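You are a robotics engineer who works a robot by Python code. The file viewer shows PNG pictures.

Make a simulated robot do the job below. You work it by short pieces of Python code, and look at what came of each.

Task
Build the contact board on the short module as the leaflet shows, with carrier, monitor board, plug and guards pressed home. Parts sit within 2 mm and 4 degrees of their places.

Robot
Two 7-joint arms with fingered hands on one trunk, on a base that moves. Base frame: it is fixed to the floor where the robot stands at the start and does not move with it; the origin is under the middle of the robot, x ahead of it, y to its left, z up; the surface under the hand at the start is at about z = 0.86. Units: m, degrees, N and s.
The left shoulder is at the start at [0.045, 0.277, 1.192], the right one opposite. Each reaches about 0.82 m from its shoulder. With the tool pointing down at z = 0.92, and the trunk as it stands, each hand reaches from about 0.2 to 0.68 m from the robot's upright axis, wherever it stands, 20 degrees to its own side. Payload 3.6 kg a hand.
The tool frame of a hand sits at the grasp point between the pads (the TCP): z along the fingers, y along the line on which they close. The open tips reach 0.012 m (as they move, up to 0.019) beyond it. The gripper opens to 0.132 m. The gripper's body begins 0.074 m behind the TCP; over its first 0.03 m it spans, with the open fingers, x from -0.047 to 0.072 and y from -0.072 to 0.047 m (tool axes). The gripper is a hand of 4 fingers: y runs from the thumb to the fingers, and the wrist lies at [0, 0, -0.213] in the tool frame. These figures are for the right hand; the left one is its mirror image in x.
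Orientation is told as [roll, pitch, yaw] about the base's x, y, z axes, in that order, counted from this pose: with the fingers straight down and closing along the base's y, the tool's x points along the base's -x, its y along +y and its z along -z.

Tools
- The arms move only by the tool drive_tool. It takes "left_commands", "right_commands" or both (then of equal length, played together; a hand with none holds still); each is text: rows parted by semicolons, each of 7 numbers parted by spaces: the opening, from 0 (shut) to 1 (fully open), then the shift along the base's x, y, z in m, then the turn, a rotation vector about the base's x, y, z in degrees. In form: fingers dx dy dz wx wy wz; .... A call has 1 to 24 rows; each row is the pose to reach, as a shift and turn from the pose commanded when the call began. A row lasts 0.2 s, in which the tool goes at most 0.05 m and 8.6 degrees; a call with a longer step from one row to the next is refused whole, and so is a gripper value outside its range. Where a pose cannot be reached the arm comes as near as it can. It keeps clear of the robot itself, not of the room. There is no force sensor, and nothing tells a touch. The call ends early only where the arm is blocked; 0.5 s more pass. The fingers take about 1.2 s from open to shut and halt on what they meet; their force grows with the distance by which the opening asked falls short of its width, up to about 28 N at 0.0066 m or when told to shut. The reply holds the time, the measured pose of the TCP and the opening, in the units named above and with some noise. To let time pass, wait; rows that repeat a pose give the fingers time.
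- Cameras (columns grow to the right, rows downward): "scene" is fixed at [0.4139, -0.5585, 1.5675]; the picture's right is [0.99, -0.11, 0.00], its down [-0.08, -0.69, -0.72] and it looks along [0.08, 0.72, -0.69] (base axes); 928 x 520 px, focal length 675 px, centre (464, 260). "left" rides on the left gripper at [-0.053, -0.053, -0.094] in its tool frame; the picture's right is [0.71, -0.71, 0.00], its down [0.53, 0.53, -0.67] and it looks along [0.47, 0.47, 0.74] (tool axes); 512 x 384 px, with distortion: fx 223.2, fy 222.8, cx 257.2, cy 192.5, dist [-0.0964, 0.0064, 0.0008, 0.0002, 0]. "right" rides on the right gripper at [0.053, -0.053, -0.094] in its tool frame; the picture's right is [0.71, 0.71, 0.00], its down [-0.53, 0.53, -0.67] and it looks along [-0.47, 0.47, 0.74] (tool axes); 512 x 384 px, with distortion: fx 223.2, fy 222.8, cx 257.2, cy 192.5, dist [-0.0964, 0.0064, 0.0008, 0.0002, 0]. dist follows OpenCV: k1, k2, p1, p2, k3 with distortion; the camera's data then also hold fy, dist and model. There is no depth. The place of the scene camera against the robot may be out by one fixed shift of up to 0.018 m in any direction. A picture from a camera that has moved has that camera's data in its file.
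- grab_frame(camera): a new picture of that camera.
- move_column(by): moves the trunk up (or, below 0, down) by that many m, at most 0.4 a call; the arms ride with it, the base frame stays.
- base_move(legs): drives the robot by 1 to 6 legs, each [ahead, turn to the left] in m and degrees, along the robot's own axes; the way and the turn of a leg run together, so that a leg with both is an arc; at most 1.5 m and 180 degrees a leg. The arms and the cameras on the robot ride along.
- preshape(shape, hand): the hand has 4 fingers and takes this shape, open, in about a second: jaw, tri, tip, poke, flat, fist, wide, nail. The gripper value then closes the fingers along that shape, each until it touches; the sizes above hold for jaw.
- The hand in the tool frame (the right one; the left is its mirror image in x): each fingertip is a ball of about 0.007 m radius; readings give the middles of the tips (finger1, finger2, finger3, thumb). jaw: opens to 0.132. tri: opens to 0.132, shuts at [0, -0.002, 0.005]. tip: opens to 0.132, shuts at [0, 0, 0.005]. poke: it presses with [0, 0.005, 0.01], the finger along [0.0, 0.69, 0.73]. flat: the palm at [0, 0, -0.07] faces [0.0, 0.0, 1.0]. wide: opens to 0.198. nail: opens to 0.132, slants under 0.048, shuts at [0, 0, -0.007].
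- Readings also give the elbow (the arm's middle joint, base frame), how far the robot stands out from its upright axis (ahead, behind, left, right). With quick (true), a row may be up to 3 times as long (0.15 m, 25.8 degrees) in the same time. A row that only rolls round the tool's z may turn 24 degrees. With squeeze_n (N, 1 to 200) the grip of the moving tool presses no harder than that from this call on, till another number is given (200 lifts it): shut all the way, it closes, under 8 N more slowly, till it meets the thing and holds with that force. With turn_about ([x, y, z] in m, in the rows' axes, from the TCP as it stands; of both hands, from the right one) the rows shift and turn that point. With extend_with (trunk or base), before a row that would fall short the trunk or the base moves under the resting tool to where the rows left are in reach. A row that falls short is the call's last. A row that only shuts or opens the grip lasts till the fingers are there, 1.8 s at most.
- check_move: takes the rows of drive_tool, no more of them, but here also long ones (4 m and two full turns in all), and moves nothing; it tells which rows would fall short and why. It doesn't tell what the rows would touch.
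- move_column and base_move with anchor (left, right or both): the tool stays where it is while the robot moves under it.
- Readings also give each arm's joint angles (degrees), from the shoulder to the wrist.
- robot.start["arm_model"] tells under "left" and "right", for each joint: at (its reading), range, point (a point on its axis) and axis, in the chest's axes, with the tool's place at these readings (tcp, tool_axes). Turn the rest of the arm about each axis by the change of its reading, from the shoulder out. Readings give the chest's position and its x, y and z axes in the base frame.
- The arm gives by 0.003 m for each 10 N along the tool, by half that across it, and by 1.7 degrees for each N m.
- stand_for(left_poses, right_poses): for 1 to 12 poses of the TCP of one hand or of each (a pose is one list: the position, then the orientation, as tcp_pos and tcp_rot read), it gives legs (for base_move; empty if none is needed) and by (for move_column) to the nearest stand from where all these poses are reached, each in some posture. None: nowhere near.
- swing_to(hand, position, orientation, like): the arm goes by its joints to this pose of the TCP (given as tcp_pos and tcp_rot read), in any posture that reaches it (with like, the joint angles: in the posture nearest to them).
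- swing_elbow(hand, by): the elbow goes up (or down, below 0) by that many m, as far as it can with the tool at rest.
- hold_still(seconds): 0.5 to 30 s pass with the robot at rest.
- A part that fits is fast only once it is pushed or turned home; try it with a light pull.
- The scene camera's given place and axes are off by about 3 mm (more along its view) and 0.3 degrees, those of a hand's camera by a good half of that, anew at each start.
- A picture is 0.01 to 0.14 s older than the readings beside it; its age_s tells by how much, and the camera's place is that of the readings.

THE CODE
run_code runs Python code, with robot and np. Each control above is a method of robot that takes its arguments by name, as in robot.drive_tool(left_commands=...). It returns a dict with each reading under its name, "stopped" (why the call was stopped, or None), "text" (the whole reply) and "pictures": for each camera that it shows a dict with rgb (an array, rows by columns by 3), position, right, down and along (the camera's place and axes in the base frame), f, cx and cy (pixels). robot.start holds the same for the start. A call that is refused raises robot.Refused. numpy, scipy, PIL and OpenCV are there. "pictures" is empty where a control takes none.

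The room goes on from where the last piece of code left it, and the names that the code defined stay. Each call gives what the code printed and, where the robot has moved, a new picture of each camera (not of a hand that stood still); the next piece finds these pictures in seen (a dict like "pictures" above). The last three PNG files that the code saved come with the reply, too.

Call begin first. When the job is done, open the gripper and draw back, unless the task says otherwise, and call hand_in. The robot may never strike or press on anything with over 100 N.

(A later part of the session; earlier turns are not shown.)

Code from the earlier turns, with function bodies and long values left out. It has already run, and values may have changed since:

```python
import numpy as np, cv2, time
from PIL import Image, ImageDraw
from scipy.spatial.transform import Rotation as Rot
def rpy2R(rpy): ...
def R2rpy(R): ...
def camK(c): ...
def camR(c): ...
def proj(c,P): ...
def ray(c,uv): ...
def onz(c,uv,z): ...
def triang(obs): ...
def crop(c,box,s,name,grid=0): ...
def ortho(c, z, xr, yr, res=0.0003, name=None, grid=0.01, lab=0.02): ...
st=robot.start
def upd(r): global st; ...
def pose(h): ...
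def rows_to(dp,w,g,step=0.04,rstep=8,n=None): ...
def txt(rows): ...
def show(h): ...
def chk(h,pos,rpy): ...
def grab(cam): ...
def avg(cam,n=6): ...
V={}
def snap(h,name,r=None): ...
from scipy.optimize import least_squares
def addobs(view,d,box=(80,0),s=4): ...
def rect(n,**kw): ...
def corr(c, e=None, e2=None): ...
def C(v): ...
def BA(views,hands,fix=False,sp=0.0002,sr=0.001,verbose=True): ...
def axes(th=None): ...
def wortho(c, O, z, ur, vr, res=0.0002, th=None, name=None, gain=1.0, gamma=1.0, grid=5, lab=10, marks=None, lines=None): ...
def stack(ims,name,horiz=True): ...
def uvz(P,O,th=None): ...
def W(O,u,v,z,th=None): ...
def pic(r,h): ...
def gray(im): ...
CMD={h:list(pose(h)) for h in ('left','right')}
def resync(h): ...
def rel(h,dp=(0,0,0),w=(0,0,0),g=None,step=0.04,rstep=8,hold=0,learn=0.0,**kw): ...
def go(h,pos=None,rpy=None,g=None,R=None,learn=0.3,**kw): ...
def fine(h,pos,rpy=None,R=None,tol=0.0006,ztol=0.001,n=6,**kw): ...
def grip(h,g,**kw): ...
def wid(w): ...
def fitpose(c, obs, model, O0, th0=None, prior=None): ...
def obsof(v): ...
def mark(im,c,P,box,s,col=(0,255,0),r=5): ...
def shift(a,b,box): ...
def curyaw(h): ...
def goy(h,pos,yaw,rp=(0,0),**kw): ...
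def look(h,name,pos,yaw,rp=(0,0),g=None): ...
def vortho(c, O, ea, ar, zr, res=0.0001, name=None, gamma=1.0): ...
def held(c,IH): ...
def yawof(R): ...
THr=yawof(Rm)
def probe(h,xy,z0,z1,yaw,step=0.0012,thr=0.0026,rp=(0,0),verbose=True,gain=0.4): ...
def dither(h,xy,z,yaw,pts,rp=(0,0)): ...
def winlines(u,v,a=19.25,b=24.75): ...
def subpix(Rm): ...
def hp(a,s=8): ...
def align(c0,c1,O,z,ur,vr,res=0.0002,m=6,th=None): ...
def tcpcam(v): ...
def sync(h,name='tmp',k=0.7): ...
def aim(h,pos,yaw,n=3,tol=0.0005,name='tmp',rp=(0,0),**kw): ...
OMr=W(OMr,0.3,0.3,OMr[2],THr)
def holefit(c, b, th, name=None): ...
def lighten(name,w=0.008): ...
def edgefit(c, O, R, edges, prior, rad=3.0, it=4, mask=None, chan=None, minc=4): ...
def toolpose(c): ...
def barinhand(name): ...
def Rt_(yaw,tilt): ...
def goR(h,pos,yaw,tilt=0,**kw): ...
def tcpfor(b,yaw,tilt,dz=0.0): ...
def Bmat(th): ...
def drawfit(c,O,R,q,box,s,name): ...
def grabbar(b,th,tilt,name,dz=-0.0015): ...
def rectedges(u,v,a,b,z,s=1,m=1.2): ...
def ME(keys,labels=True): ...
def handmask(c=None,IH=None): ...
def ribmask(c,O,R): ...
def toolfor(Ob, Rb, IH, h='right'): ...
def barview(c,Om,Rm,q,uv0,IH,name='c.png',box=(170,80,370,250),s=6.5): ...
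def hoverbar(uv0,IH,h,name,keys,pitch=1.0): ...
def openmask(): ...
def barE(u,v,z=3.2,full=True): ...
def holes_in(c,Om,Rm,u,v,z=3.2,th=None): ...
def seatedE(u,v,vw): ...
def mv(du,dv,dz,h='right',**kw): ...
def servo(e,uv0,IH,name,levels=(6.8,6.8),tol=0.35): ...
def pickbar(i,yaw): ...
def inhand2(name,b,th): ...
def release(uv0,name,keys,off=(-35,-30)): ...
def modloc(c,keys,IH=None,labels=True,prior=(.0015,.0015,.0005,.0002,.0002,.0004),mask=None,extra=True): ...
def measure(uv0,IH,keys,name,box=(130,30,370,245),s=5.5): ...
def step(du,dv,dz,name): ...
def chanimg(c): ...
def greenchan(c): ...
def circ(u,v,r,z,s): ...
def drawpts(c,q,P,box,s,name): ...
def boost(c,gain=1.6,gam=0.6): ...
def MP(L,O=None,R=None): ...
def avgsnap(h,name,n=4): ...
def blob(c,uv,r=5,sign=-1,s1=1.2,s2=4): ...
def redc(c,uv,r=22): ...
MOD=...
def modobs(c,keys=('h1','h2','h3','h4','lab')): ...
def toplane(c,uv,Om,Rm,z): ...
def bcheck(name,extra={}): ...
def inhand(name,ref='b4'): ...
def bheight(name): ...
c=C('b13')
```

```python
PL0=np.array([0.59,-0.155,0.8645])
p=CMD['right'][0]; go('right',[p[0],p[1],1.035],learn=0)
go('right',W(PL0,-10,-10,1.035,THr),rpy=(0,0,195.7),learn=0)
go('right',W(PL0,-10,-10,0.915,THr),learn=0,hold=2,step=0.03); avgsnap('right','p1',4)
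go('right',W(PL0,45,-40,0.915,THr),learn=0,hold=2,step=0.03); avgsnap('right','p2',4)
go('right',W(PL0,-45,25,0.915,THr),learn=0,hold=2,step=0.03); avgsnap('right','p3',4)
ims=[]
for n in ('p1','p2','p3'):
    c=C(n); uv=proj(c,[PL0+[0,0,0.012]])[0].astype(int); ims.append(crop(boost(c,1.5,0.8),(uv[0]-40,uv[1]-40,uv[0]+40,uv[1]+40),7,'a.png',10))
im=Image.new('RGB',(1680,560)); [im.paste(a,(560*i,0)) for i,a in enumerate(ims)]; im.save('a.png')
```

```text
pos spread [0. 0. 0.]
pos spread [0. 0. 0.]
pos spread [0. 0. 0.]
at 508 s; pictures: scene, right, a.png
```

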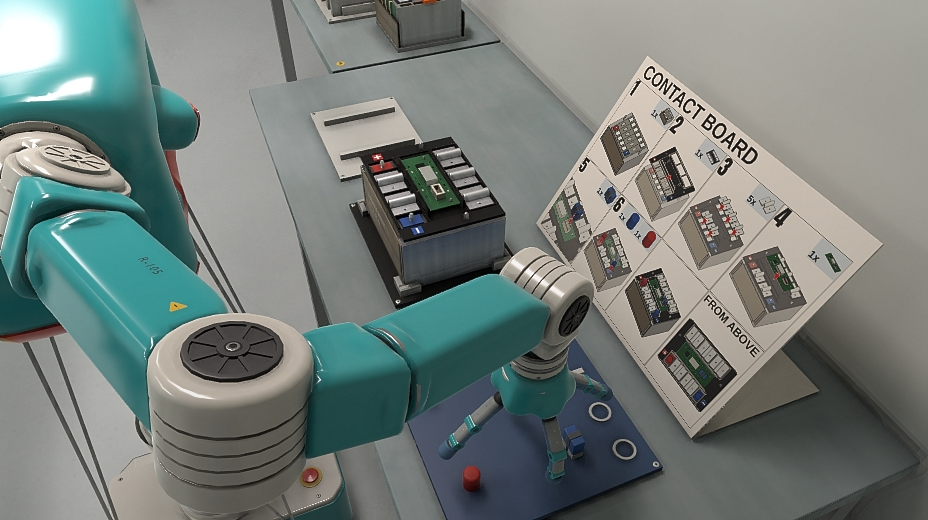

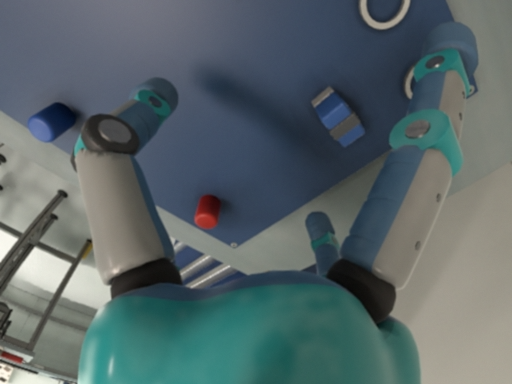

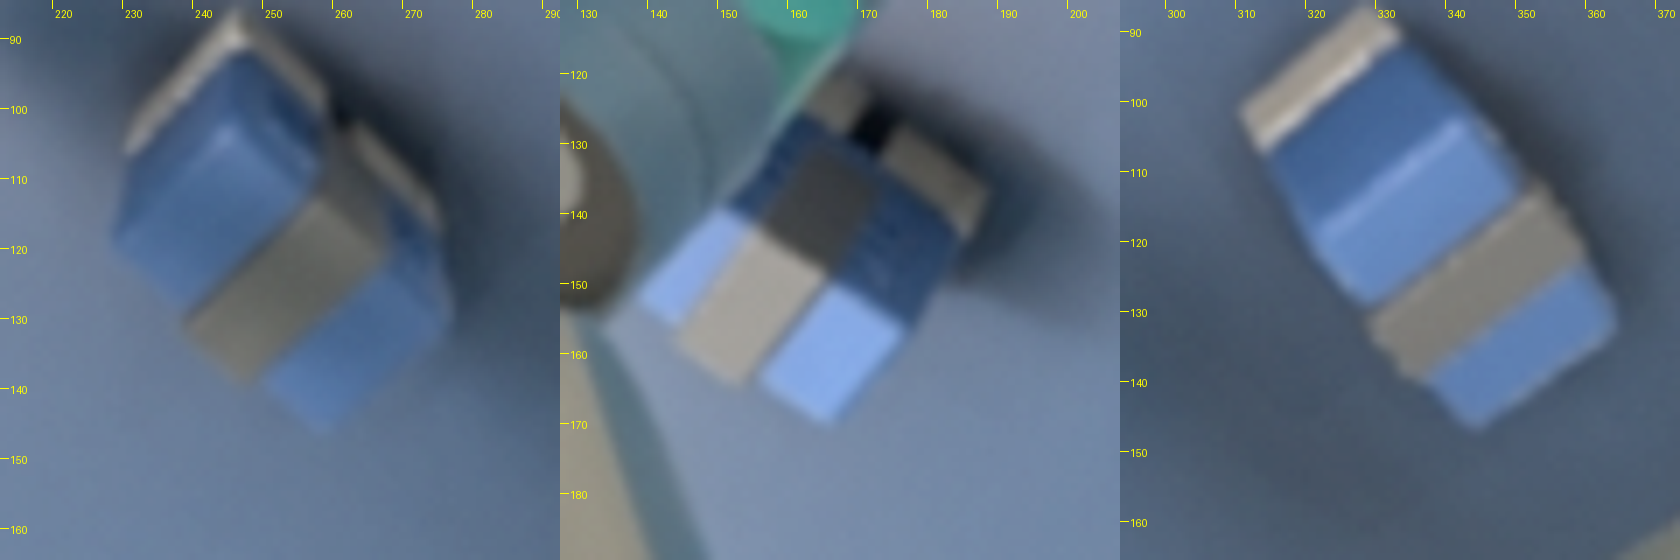

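```python
Z={'p1':[(112,243),(228,128),(452,322),(325,432)],'p2':[(77,298),(162,207),(350,328),(268,425)],'p3':[(198,235),(340,118),(498,325),(357,432)]}
PO={}
for n in Z:
    c=C(n); uv=proj(c,[PL0+[0,0,0.012]])[0].astype(int); PO[n]=np.array(Z[n])/7+uv-40-0.5
def tri2(obs):
    f=lambda X: np.concatenate([proj(C(n),[X])[0]-uv for n,uv in obs])
    s=least_squares(f,np.array([0.55,0,0.9]) if False else onz(C(obs[0][0]),[obs[0][1]],0.89)[0],x_scale=0.001); return s.x,np.sqrt((s.fun**2).mean())
Pc=[]
for i in range(4):
    X,r=tri2([(n,PO[n][i]) for n in PO]); Pc.append(X); print(np.round(uvz(X,PL0,THr),2),round(r,2))
Pc=np.array(Pc); print(Pc.mean(0))
```

```text
[ -2.37  16.27 890.51] 1.31
[ 10.73  15.49 889.34] 1.96
[ 12.3   -5.45 892.91] 0.97
[ -1.55  -5.24 893.78] 0.79
[ 0.5931 -0.1486  0.8916]
at 508 s; pictures: none, as the robot has not moved
```

```python
PL1=np.array([0.5931,-0.1486,0.8925])
goR('right',W(PL1,0,0,0.925,THr),105.7,hold=2); avgsnap('right','p4',4)
goR('right',W(PL1,0,0,0.925,THr),20,hold=2); avgsnap('right','p5',4)
ims=[wortho(boost(C(n),1.5,0.8),PL1,0.8925,(-22,22),(-25,25),0.0001,th=THr) for n in ('p1','p2','p3','p4','p5')]
im=Image.new('RGB',(1500,880)); [im.paste(a,(500*(i%3),440*(i//3))) for i,a in enumerate(ims)]; im.save('a.png')
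ims=[]
for n in ('p4','p5'):
    c=C(n); uv=proj(c,[PL1-[0,0,0.012]])[0].astype(int); ims.append(crop(boost(c,1.5,0.8),(uv[0]-40,uv[1]-40,uv[0]+40,uv[1]+40),7,'b.png',10))
im=Image.new('RGB',(1120,560)); [im.paste(a,(560*i,0)) for i,a in enumerate(ims)]; im.save('b.png')
```

```text
pos spread [0. 0. 0.]
pos spread [0. 0. 0.]
at 514 s; pictures: scene, right, a.png, b.png
```

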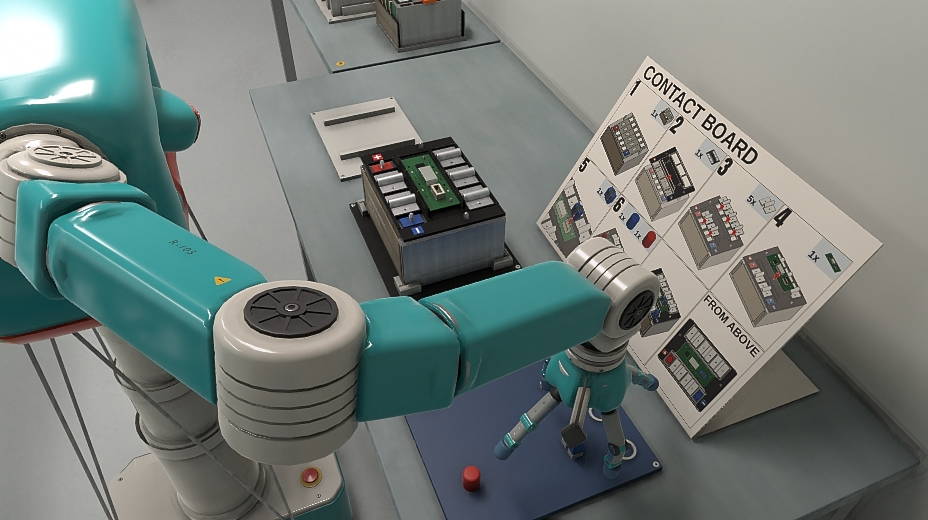

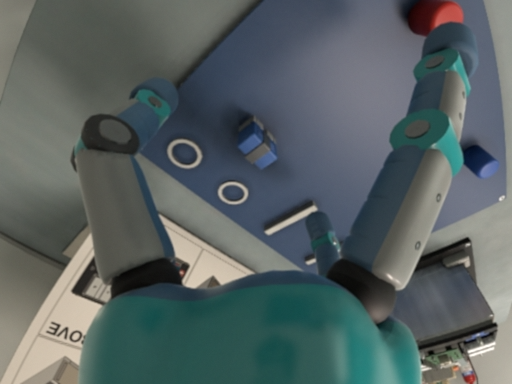

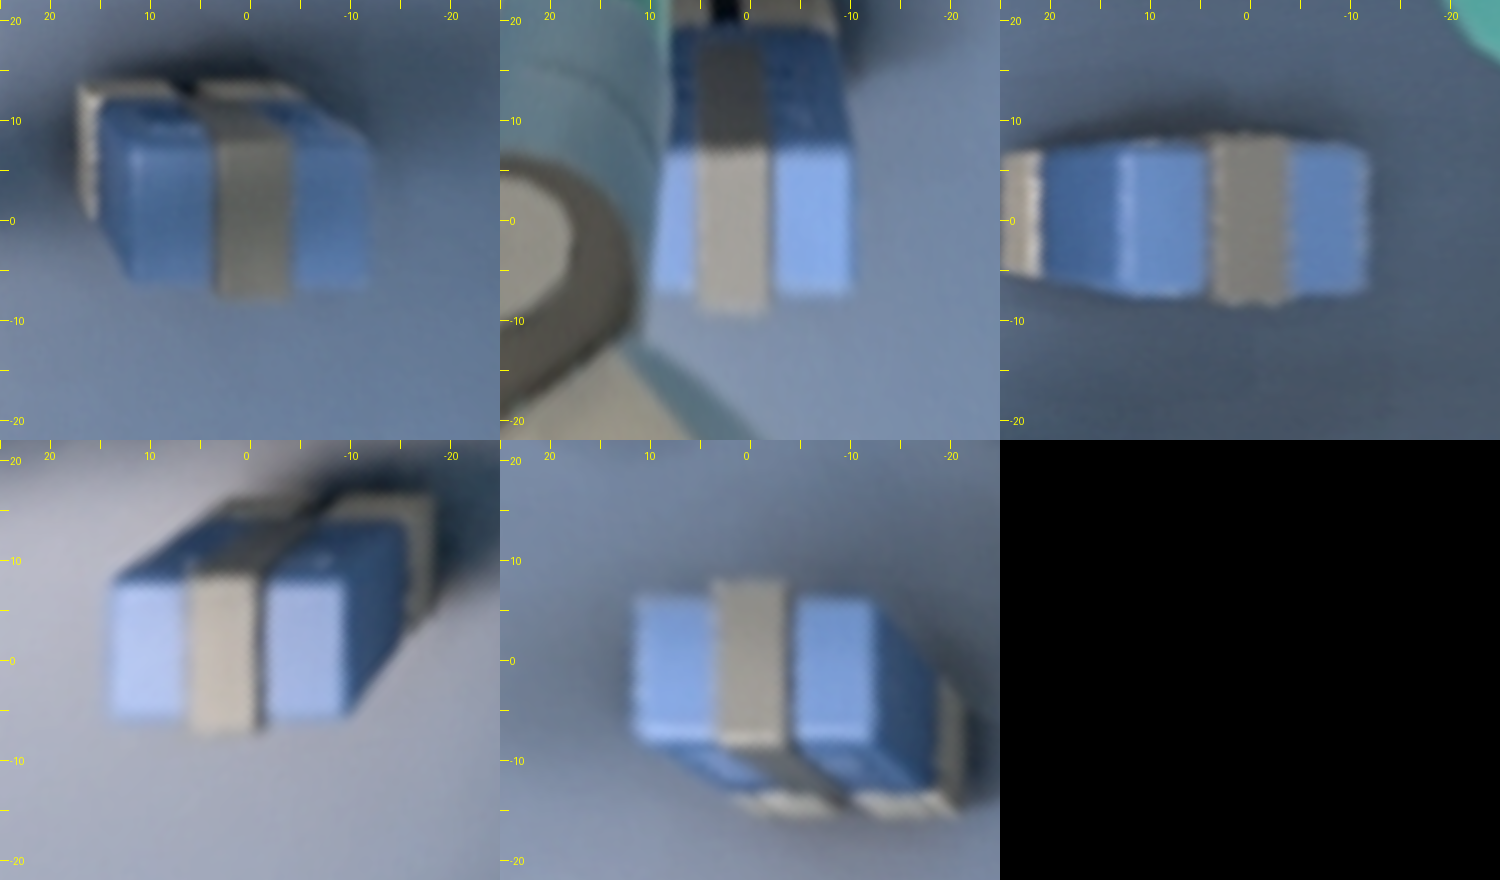

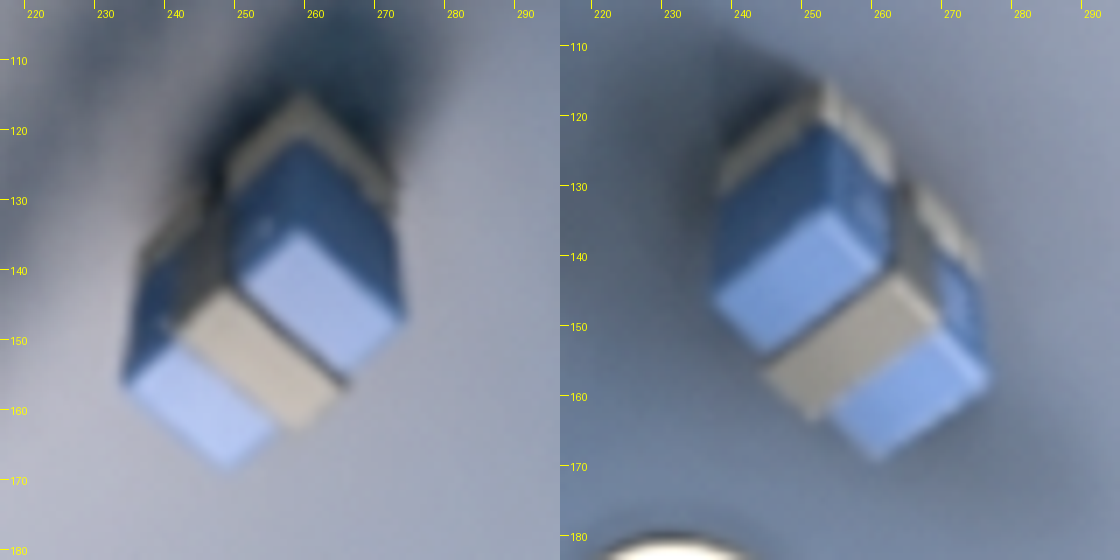

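```python
PL1=W(PL1,0.2,0.7,0.8925,THr)
goR('right',W(PL1,0,0,0.925,THr),195.9,g=wid(0.040),hold=3)
c=aim('right',W(PL1,0,0,0.912,THr),195.9,name='p6',step=0.01)
avgsnap('right','p6',3); c=C('p6')
wortho(boost(c,1.5,0.8),PL1,0.8925,(-22,22),(-25,25),0.00006,th=THr,name='a.png',lines=[[(7,12),(7,-12),(-7,-12),(-7,12),(7,12)]])
print(uvz(tcpcam(V['p6'])[0],PL1,THr),st['right_fingertips'])
```

```text
aim 2 err uvz [-0.2 -0.3 -0.2] yaw 196.0
pos spread [0. 0. 0.]
[ -0.1238  -0.5144 911.8241] [[0.0903, -0.0004, -0.0046], [-0.0005, 0.0256, 0.0056], [-0.0965, -0.0002, -0.009], [-0.0002, -0.0267, 0.0052]]
at 521 s; pictures: scene, right, a.png
```

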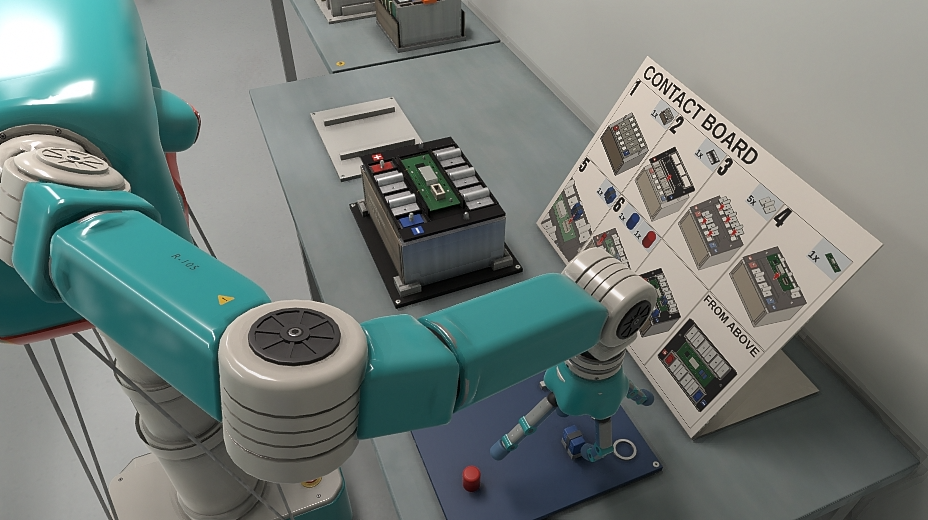

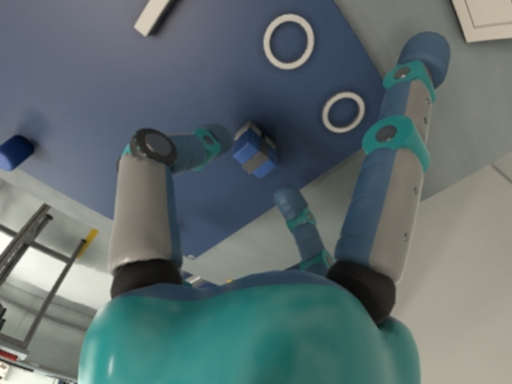

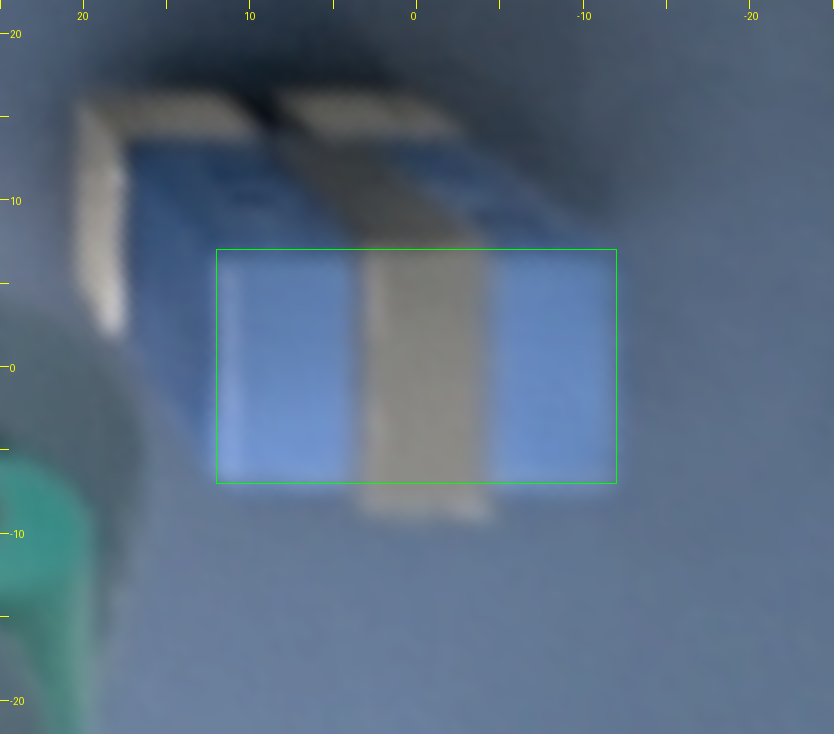

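```python
mv(-0.3,0.3,-19,step=0.007,hold=2); avgsnap('right','p7',3)
grip('right',0,hold=3,squeeze_n=15); avgsnap('right','p8',3)
ims=[crop(boost(C(n),1.5,0.8),(200,120,310,230),6,'a.png',10) for n in ('p7','p8')]
im=Image.new('RGB',(1320,660)); [im.paste(a,(660*i,0)) for i,a in enumerate(ims)]; im.save('a.png')
print(uvz(tcpcam(V['p7'])[0],PL1,THr),uvz(tcpcam(V['p8'])[0],PL1,THr))
```

```text
pos spread [0. 0. 0.]
width 0.0216 [[0.0814, 0.0002, 0.0011], [-0.0006, 0.0164, 0.005], [-0.0789, -0.0012, 0.002], [0.0005, -0.0173, 0.0047]]
pos spread [0. 0. 0.]
[ -0.498    1.3321 893.9393] [ -0.4157   1.2894 893.9558]
at 524 s; pictures: scene, right, a.png
```

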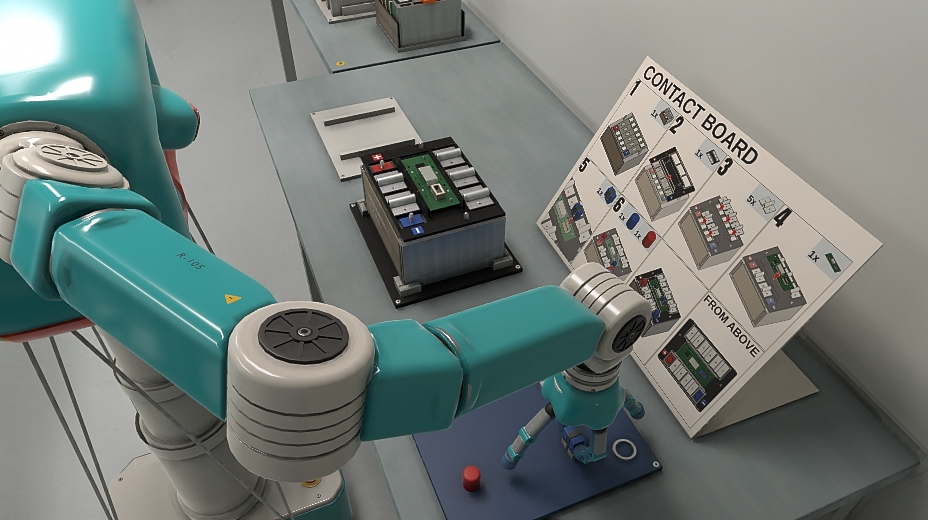

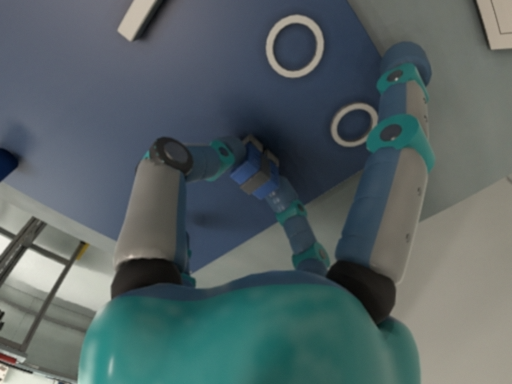

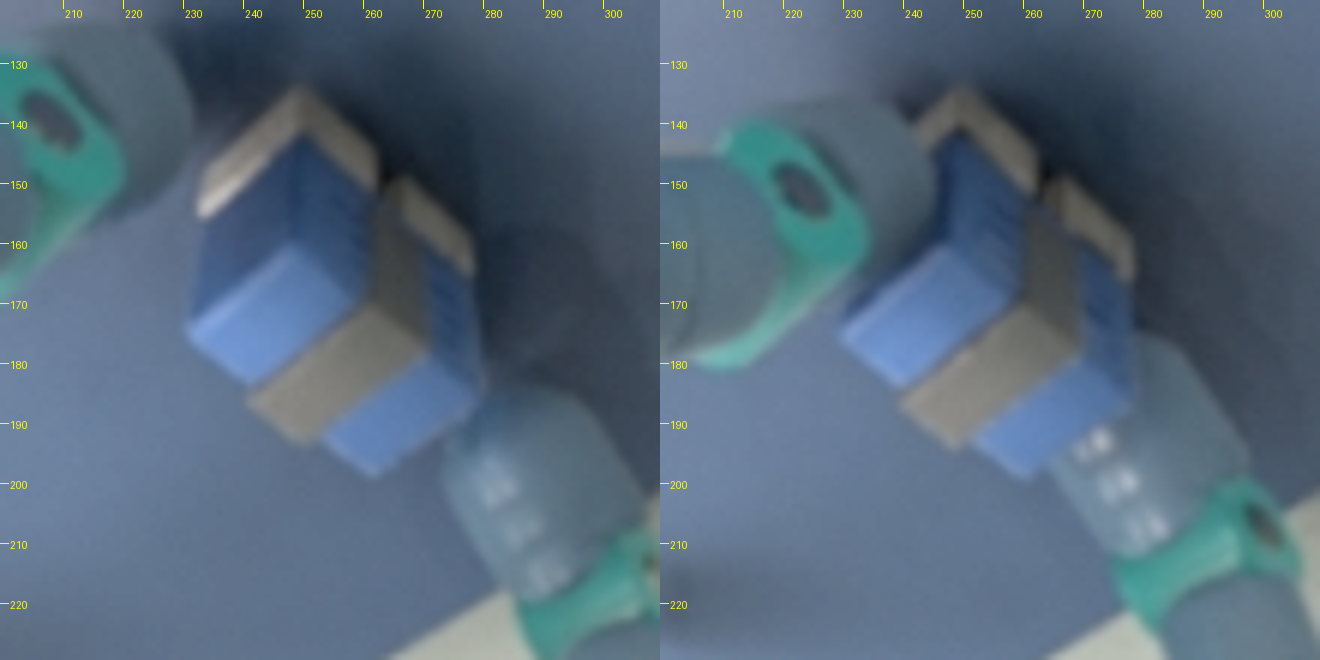

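```python
mv(0,0,6,step=0.002,hold=1); avgsnap('right','p9',2)
mv(0,0,24,step=0.006,hold=2); avgsnap('right','p10',4)
ims=[crop(boost(C(n),1.5,0.8),(200,100,310,210),6,'a.png',10) for n in ('p9','p10')]
im=Image.new('RGB',(1320,660)); [im.paste(a,(660*i,0)) for i,a in enumerate(ims)]; im.save('a.png')
print(st['right_grip_width'],shift(V['p8'],V['p10'],(232,162,275,195)))
s=grab('scene'); crop(s,(530,380,650,490),7,'b.png',20)
```

```text
pos spread [0. 0. 0.]
pos spread [0. 0. 0.]
0.0216 (array([-0.18,  0.24], dtype=float32), 0.949)
at 527 s; pictures: scene, right, a.png, b.png
```

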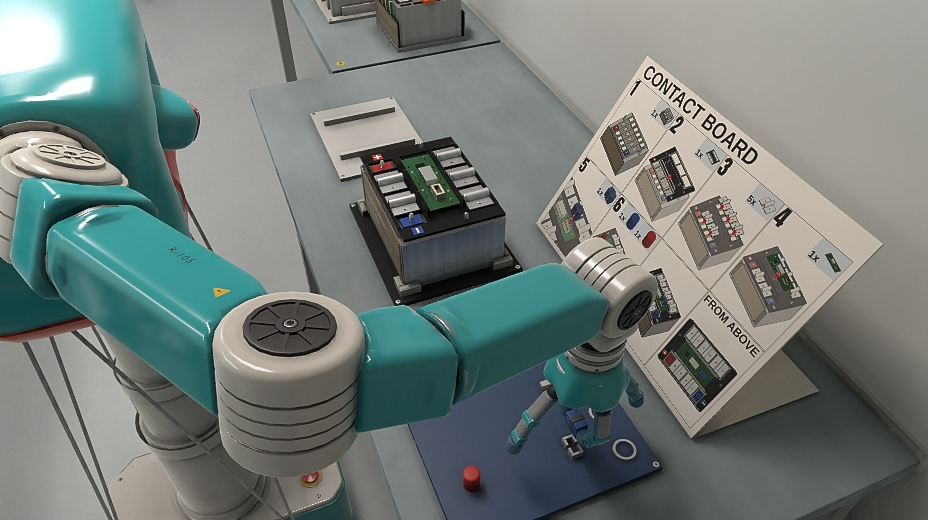

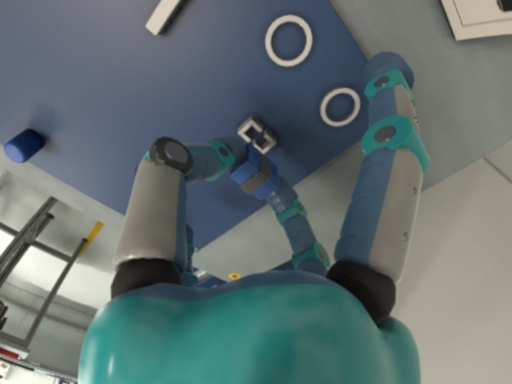

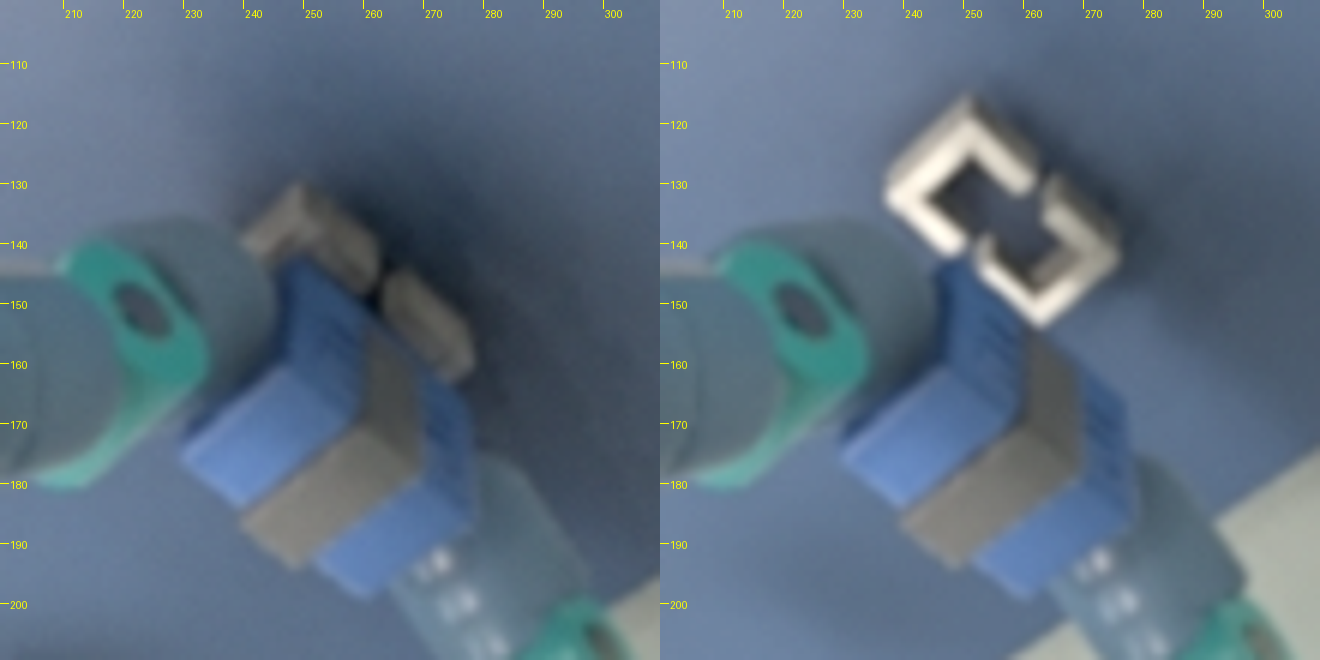

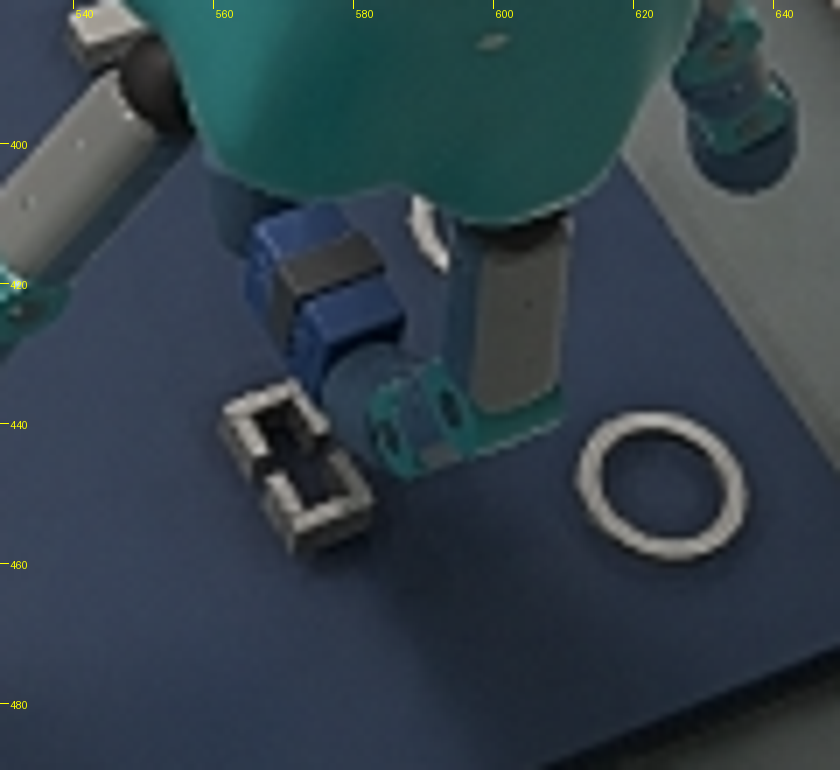

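```python
c=C('p10'); pt,Rt=tcpcam(V['p10'])
Zp=np.array([(180,458),(288,365),(476,522),(365,600),(300,252),(468,405)])/6+[200,100]-0.5
Rp0=Bmat(R2rpy(Rt)[2]%360-180); Op0=pt+[0,0,-0.0008]
def pm(H,a=7,b=12): return np.array([(-a,b,0),(a,b,0),(a,-b,0),(-a,-b,0),(a,b,-H),(a,-b,-H)])/1e3
def f(x):
    R=Rp0@Rot.from_rotvec(x[3:6]).as_matrix()
    return np.concatenate([((proj(c,Op0+Rp0@x[:3]+pm(x[6],x[7],x[8])@R.T)-Zp)/0.5).ravel(),x[:6]/[.003,.003,.0007,.01,.02,.02],[(x[7]-7)/.3,(x[8]-12)/.3]])
s=least_squares(f,[0,0,0,0,0,0,20,7,12],x_scale=[1e-3]*6+[1]*3); print(np.round(s.x[:3]*1e3,2),np.degrees(s.x[3:6]),s.x[6:],np.round(s.fun[:12]*.5,2))
Op=Op0+Rp0@s.x[:3]; Rp=Rp0@Rot.from_rotvec(s.x[3:6]).as_matrix(); Hp=s.x[6]
drawpts(boost(c,1.7,0.8),[],[(Op+pm(Hp)@Rp.T,(255,0,0))],(220,130,290,205),12,'a.png')
wortho(boost(c,1.7,0.8),Op,Op[2],(-15,22),(-20,25),0.00005,th=yawof(Rp),name='b.png',lines=[[(7,12),(7,-12),(-7,-12),(-7,12),(7,12)]])
print(st['right_fingertips'])
```

```text
[-0.36 -0.07  0.05] [-0.3479 -0.9299 -0.6476] [18.7732  7.077  12.0122] [-0.25 -0.05  0.27  0.02  0.24  0.11  0.2  -0.15 -0.22  0.27 -0.27 -0.24]
[[0.0757, 0.0, 0.0051], [-0.0006, 0.0164, 0.005], [-0.0748, 0.0002, 0.004], [0.0005, -0.0173, 0.0047]]
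at 527 s; pictures: a.png, b.png
```

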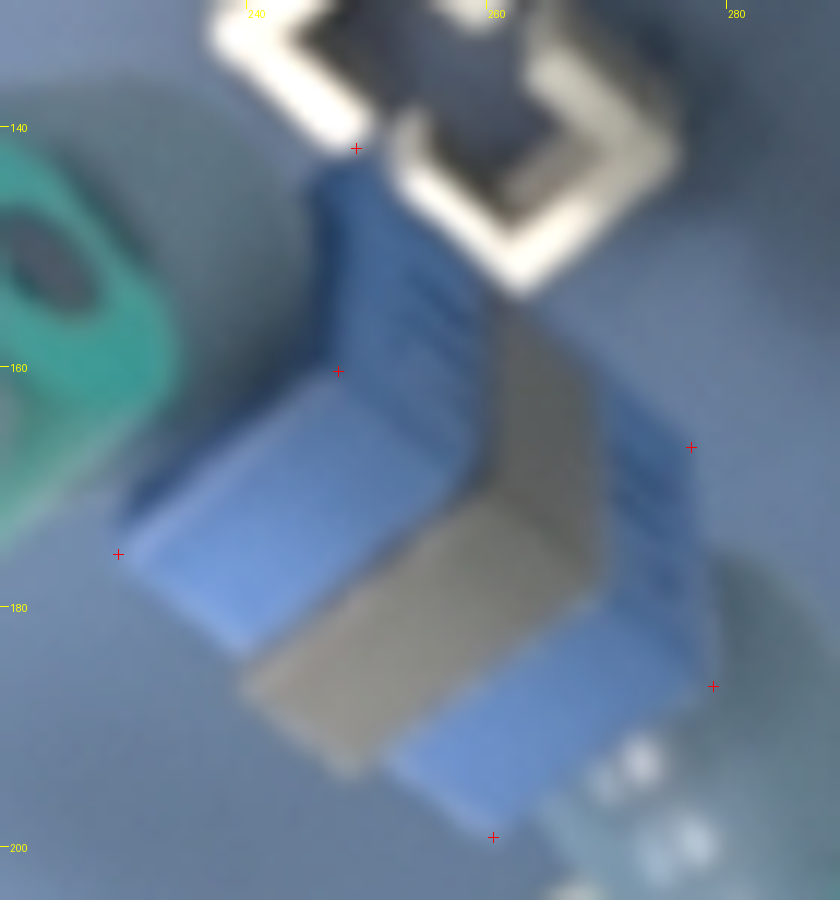

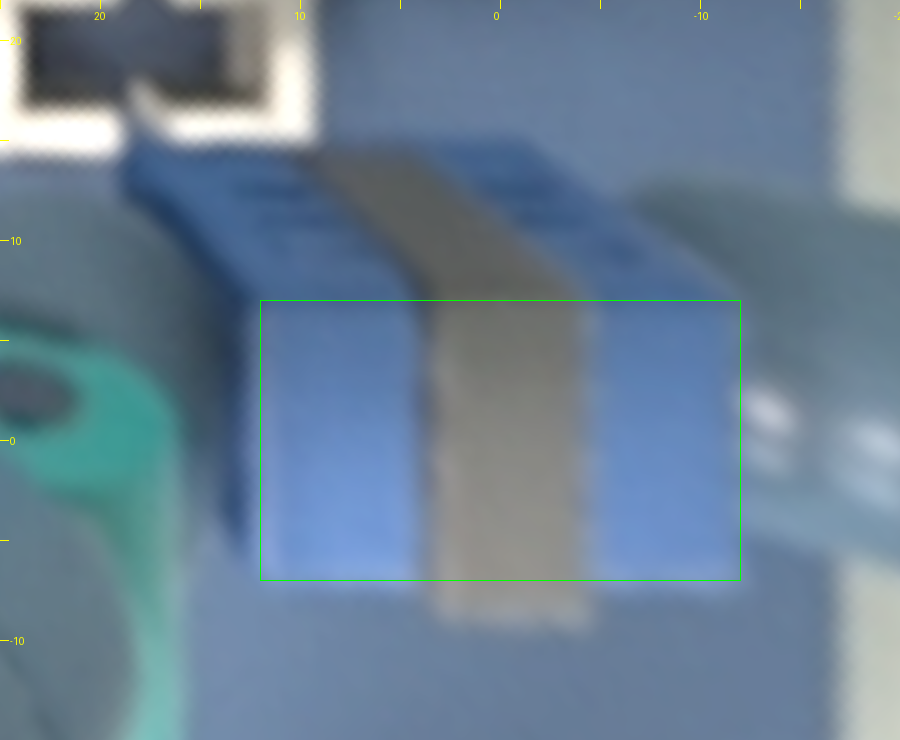

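```python
Rc=camR(c); IP=(Rc@(Op-c['position']),Rc@Rp)
MOD['n1']=(-51.25,41.4,3.2); MOD['n2']=(-51.25,12.4,3.2); MOD['n3']=(-50.7,-12.0,3.2); MOD['n4']=(-50.7,-41.0,3.2); MOD['h5']=(50.8,-67.9,3.2)
for nm,keys in (('s1',('h3','h4','n1','n3','n4','lab')),('b13',('h1','h2','h3','h4','n2','n3','lab'))):
    c=C(nm); o={}
    for k in keys:
        try: o.update(modobs(c,(k,)))
        except Exception as e: print(k,e)
    Om,Rm=fitpose(c,o,MOD,OMr,THr,prior=np.array([.003,.003,.0015,.002,.002,.005]))
    print({k:np.round(proj(c,MP([MOD[k]],Om,Rm))[0]-o[k],2).tolist() for k in o})
    V[nm]['Om']=Om; V[nm]['Rm']=Rm
ims=[wortho(C(n),V[n]['Om'],V[n]['Om'][2]+0.0183,(-15,18),(-60,-15),0.00006,th=yawof(V[n]['Rm']),lines=[[(7,-23.5),(7,-48.5),(-7,-48.5),(-7,-23.5),(7,-23.5)],[(3.6,-26.5),(3.6,-45.5),(-3.6,-45.5),(-3.6,-26.5),(3.6,-26.5)]]) for n in ('s1','b13')]
im=Image.new('RGB',(1500,550)); [im.paste(a,(750*i,0)) for i,a in enumerate(ims)]; im.save('a.png')
```

```text
Python died in this piece (out of memory, or a crash in a library). The names are as they were before it; the robot is as its last call left it.
at 527 s; pictures: none, as the robot has not moved
```

```python
c=C('p10'); Rc=camR(c); IP=(Rc@(Op-c['position']),Rc@Rp)
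def modobs(c,keys=('h1','h2','h3','h4','lab')):
    o={}
    for k in keys:
        uv=proj(c,MP([MOD[k]]))[0]; m=24 if k=='lab' else 7
        if not(m<uv[0]<511-m and m<uv[1]<383-m): continue
        o[k]=redc(c,uv) if k=='lab' else blob(c,uv)
    return o
MOD['n1']=(-51.25,41.4,3.2); MOD['n2']=(-51.25,12.4,3.2); MOD['n3']=(-50.7,-12.0,3.2); MOD['n4']=(-50.7,-41.0,3.2); MOD['h5']=(50.8,-67.9,3.2)
for nm,keys in (('s1',('h3','h4','n1','n3','n4')),('b13',('h1','h2','h3','h4','n2','n3','lab'))):
    c=C(nm); o=modobs(c,keys)
    Om,Rm=fitpose(c,o,MOD,OMr,THr,prior=np.array([.003,.003,.0015,.002,.002,.005]))
    print({k:np.round(proj(c,MP([MOD[k]],Om,Rm))[0]-o[k],2).tolist() for k in o})
    V[nm]['Om']=Om; V[nm]['Rm']=Rm
ims=[wortho(C(n),V[n]['Om'],V[n]['Om'][2]+0.0183,(-15,18),(-60,-15),0.00006,th=yawof(V[n]['Rm']),lines=[[(7,-23.5),(7,-48.5),(-7,-48.5),(-7,-23.5),(7,-23.5)],[(3.6,-26.5),(3.6,-45.5),(-3.6,-45.5),(-3.6,-26.5),(3.6,-26.5)]]) for n in ('s1','b13')]
im=Image.new('RGB',(1500,550)); [im.paste(a,(750*i,0)) for i,a in enumerate(ims)]; im.save('a.png')
```

```text
shift uvz mm [ 0.08 -0.21  1.28] rot deg [-0.03  0.01 -0.23] rms px 0.24
{'h4': [0.07, 0.07], 'n1': [-0.07, 0.41], 'n3': [-0.21, -0.32], 'n4': [0.24, -0.27]}
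shift uvz mm [-1.34  0.34  0.15] rot deg [-0.01 -0.03 -0.1 ] rms px 0.25
{'h1': [0.09, 0.29], 'h2': [-0.08, -0.29], 'h3': [-0.2, -0.08], 'h4': [-0.03, -0.04], 'n2': [0.4, 0.57], 'n3': [0.05, -0.08], 'lab': [-0.17, -0.34]}
at 527 s; pictures: a.png
```

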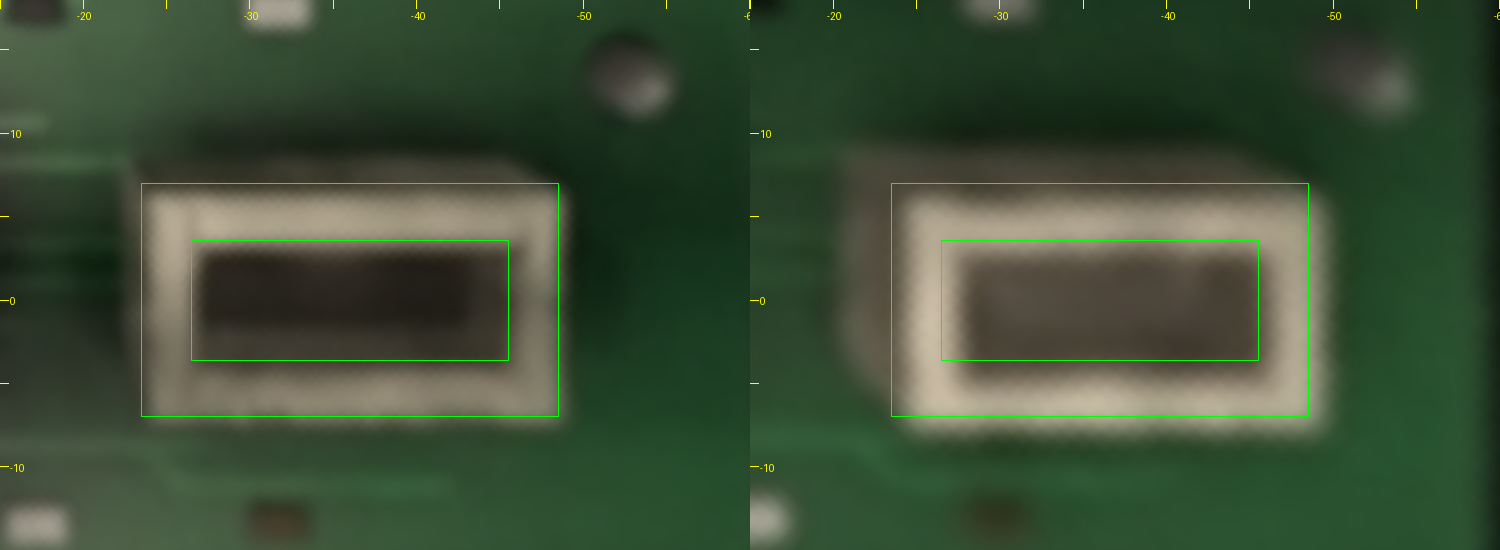

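```python
Opt=W(OMr,0,-36,OMr[2]+0.056,THr)
pT,RT=toolfor(Opt,Bmat(THr-0.1),IP); print(pT,R2rpy(RT))
yawP=R2rpy(RT)[2]%360
p=CMD['right'][0]; go('right',[p[0]-0.02,p[1],1.045],learn=0,step=0.035)
go('right',[pT[0],pT[1],1.045],rpy=(0,0,yawP),learn=0,step=0.035,hold=1)
go('right',pT+[0,0,0.004],learn=0,step=0.015,hold=2)
SE=rectedges(0,-36,7,12.5,20.3)
def pcheck(name,keys=('h2','h3','h4','h5','lab'),box=(205,105,315,215)):
    avgsnap('right',name,3); c=C(name); o=modobs(c,keys)
    Om,Rm=fitpose(c,o,MOD,OMr,THr,prior=np.array([.003,.003,.0015,.002,.002,.005]))
    print({k:np.round(proj(c,MP([MOD[k]],Om,Rm))[0]-o[k],2).tolist() for k in o})
    Op,Rp=held(c,IP); V[name]['Om']=Om; V[name]['Rm']=Rm
    print('plug top',np.round(Rm.T@(Op-Om)*1e3,2),'tongue tip',np.round(Rm.T@(Op+Rp@[0,0,-0.027]-Om)*1e3,2),'dyaw %.2f'%(yawof(Rp)-yawof(Rm)),'inhand',shift(V['p10'],V[name],(236,164,272,192)))
    S=MP([(a,-36+b,20.3) for a in (7,-7) for b in (12.5,-12.5)],Om,Rm)
    drawpts(boost(c,1.5,0.8),[],[(S,(255,0,0)),(Op+pm(Hp)@Rp.T,(255,0,255))],box,8,'a.png')
    return c,Om,Rm
c,Om,Rm=pcheck('q1')
```

```text
[0.4723 0.2125 1.015 ] [  -0.5094   -0.9021 -163.4999]
pos spread [0. 0. 0.]
shift uvz mm [-0.06 -0.07 -0.81] rot deg [ 0.13  0.07 -0.04] rms px 0.43
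{'h2': [-0.33, -0.29], 'h3': [-0.38, -0.16], 'h4': [-0.27, -0.08], 'h5': [0.77, 0.82], 'lab': [0.41, -0.15]}
plug top [  2.33 -34.51  60.31] tongue tip [  2.72 -34.7   33.32] dyaw 0.03 inhand (array([1.07, 3.02], dtype=float32), 0.849)
at 532 s; pictures: scene, right, a.png
```

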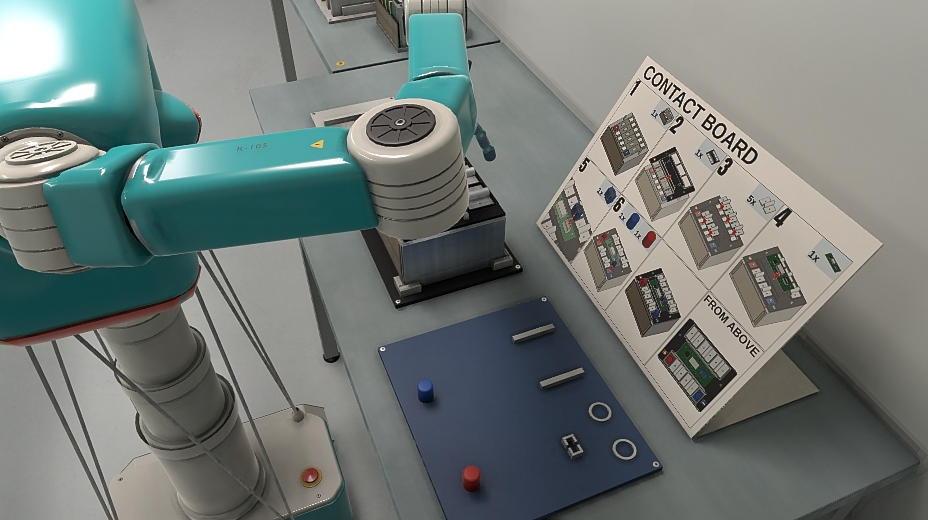

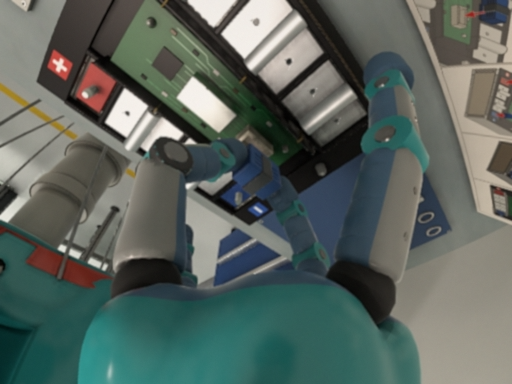

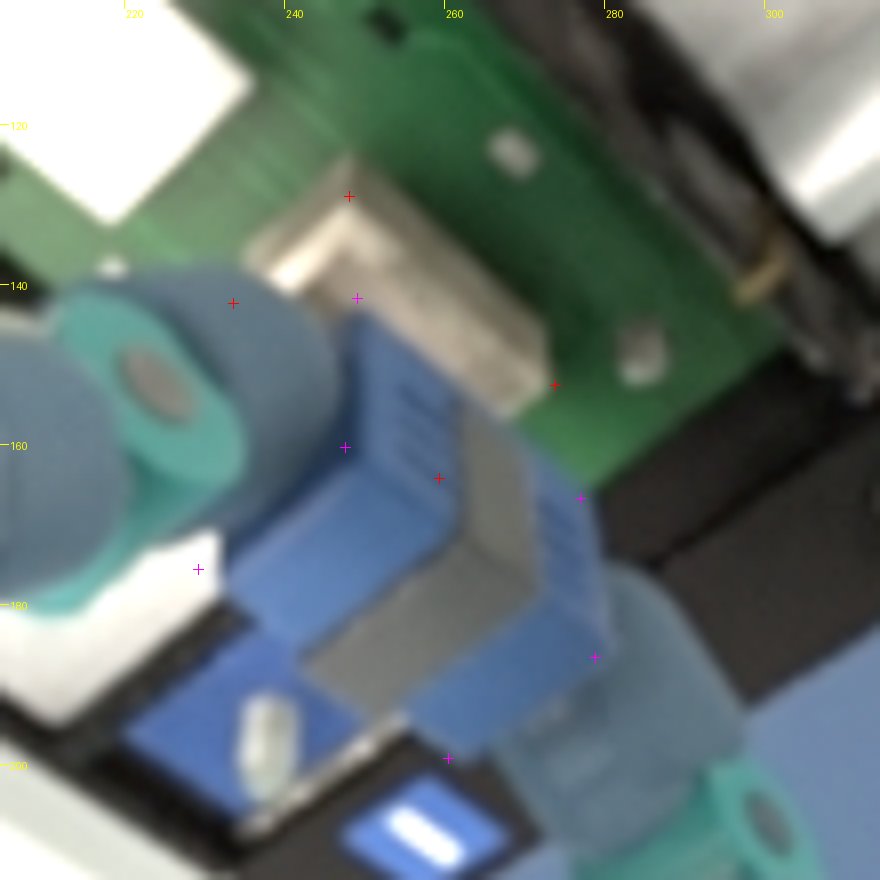

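```python
print(st['right_fingertips'],st['right_grip_width'])
robot.hold_still(seconds=1.0); avgsnap('right','q2',4); print(shift(V['q1'],V['q2'],(236,164,272,192)))
ims=[crop(boost(C(n),1.7,0.8),(220,130,290,205),10,'a.png',10) for n in ('p10','q2')]
im=Image.new('RGB',(1400,750)); [im.paste(a,(700*i,0)) for i,a in enumerate(ims)]; im.save('a.png')
c=C('q2'); Op,Rp=held(c,IP)
wortho(boost(c,1.7,0.8),Op,Op[2],(-15,22),(-20,25),0.00005,th=yawof(Rp),name='b.png',lines=[[(7,12),(7,-12),(-7,-12),(-7,12),(7,12)]])
```

```text
[[0.0757, 0.0, 0.0051], [-0.0006, 0.0164, 0.005], [-0.0748, 0.0002, 0.004], [0.0002, -0.0164, 0.0042]] 0.0212
pos spread [0. 0. 0.]
(array([-0.09, -0.22], dtype=float32), 0.97)
at 533 s; pictures: scene, a.png, b.png
```

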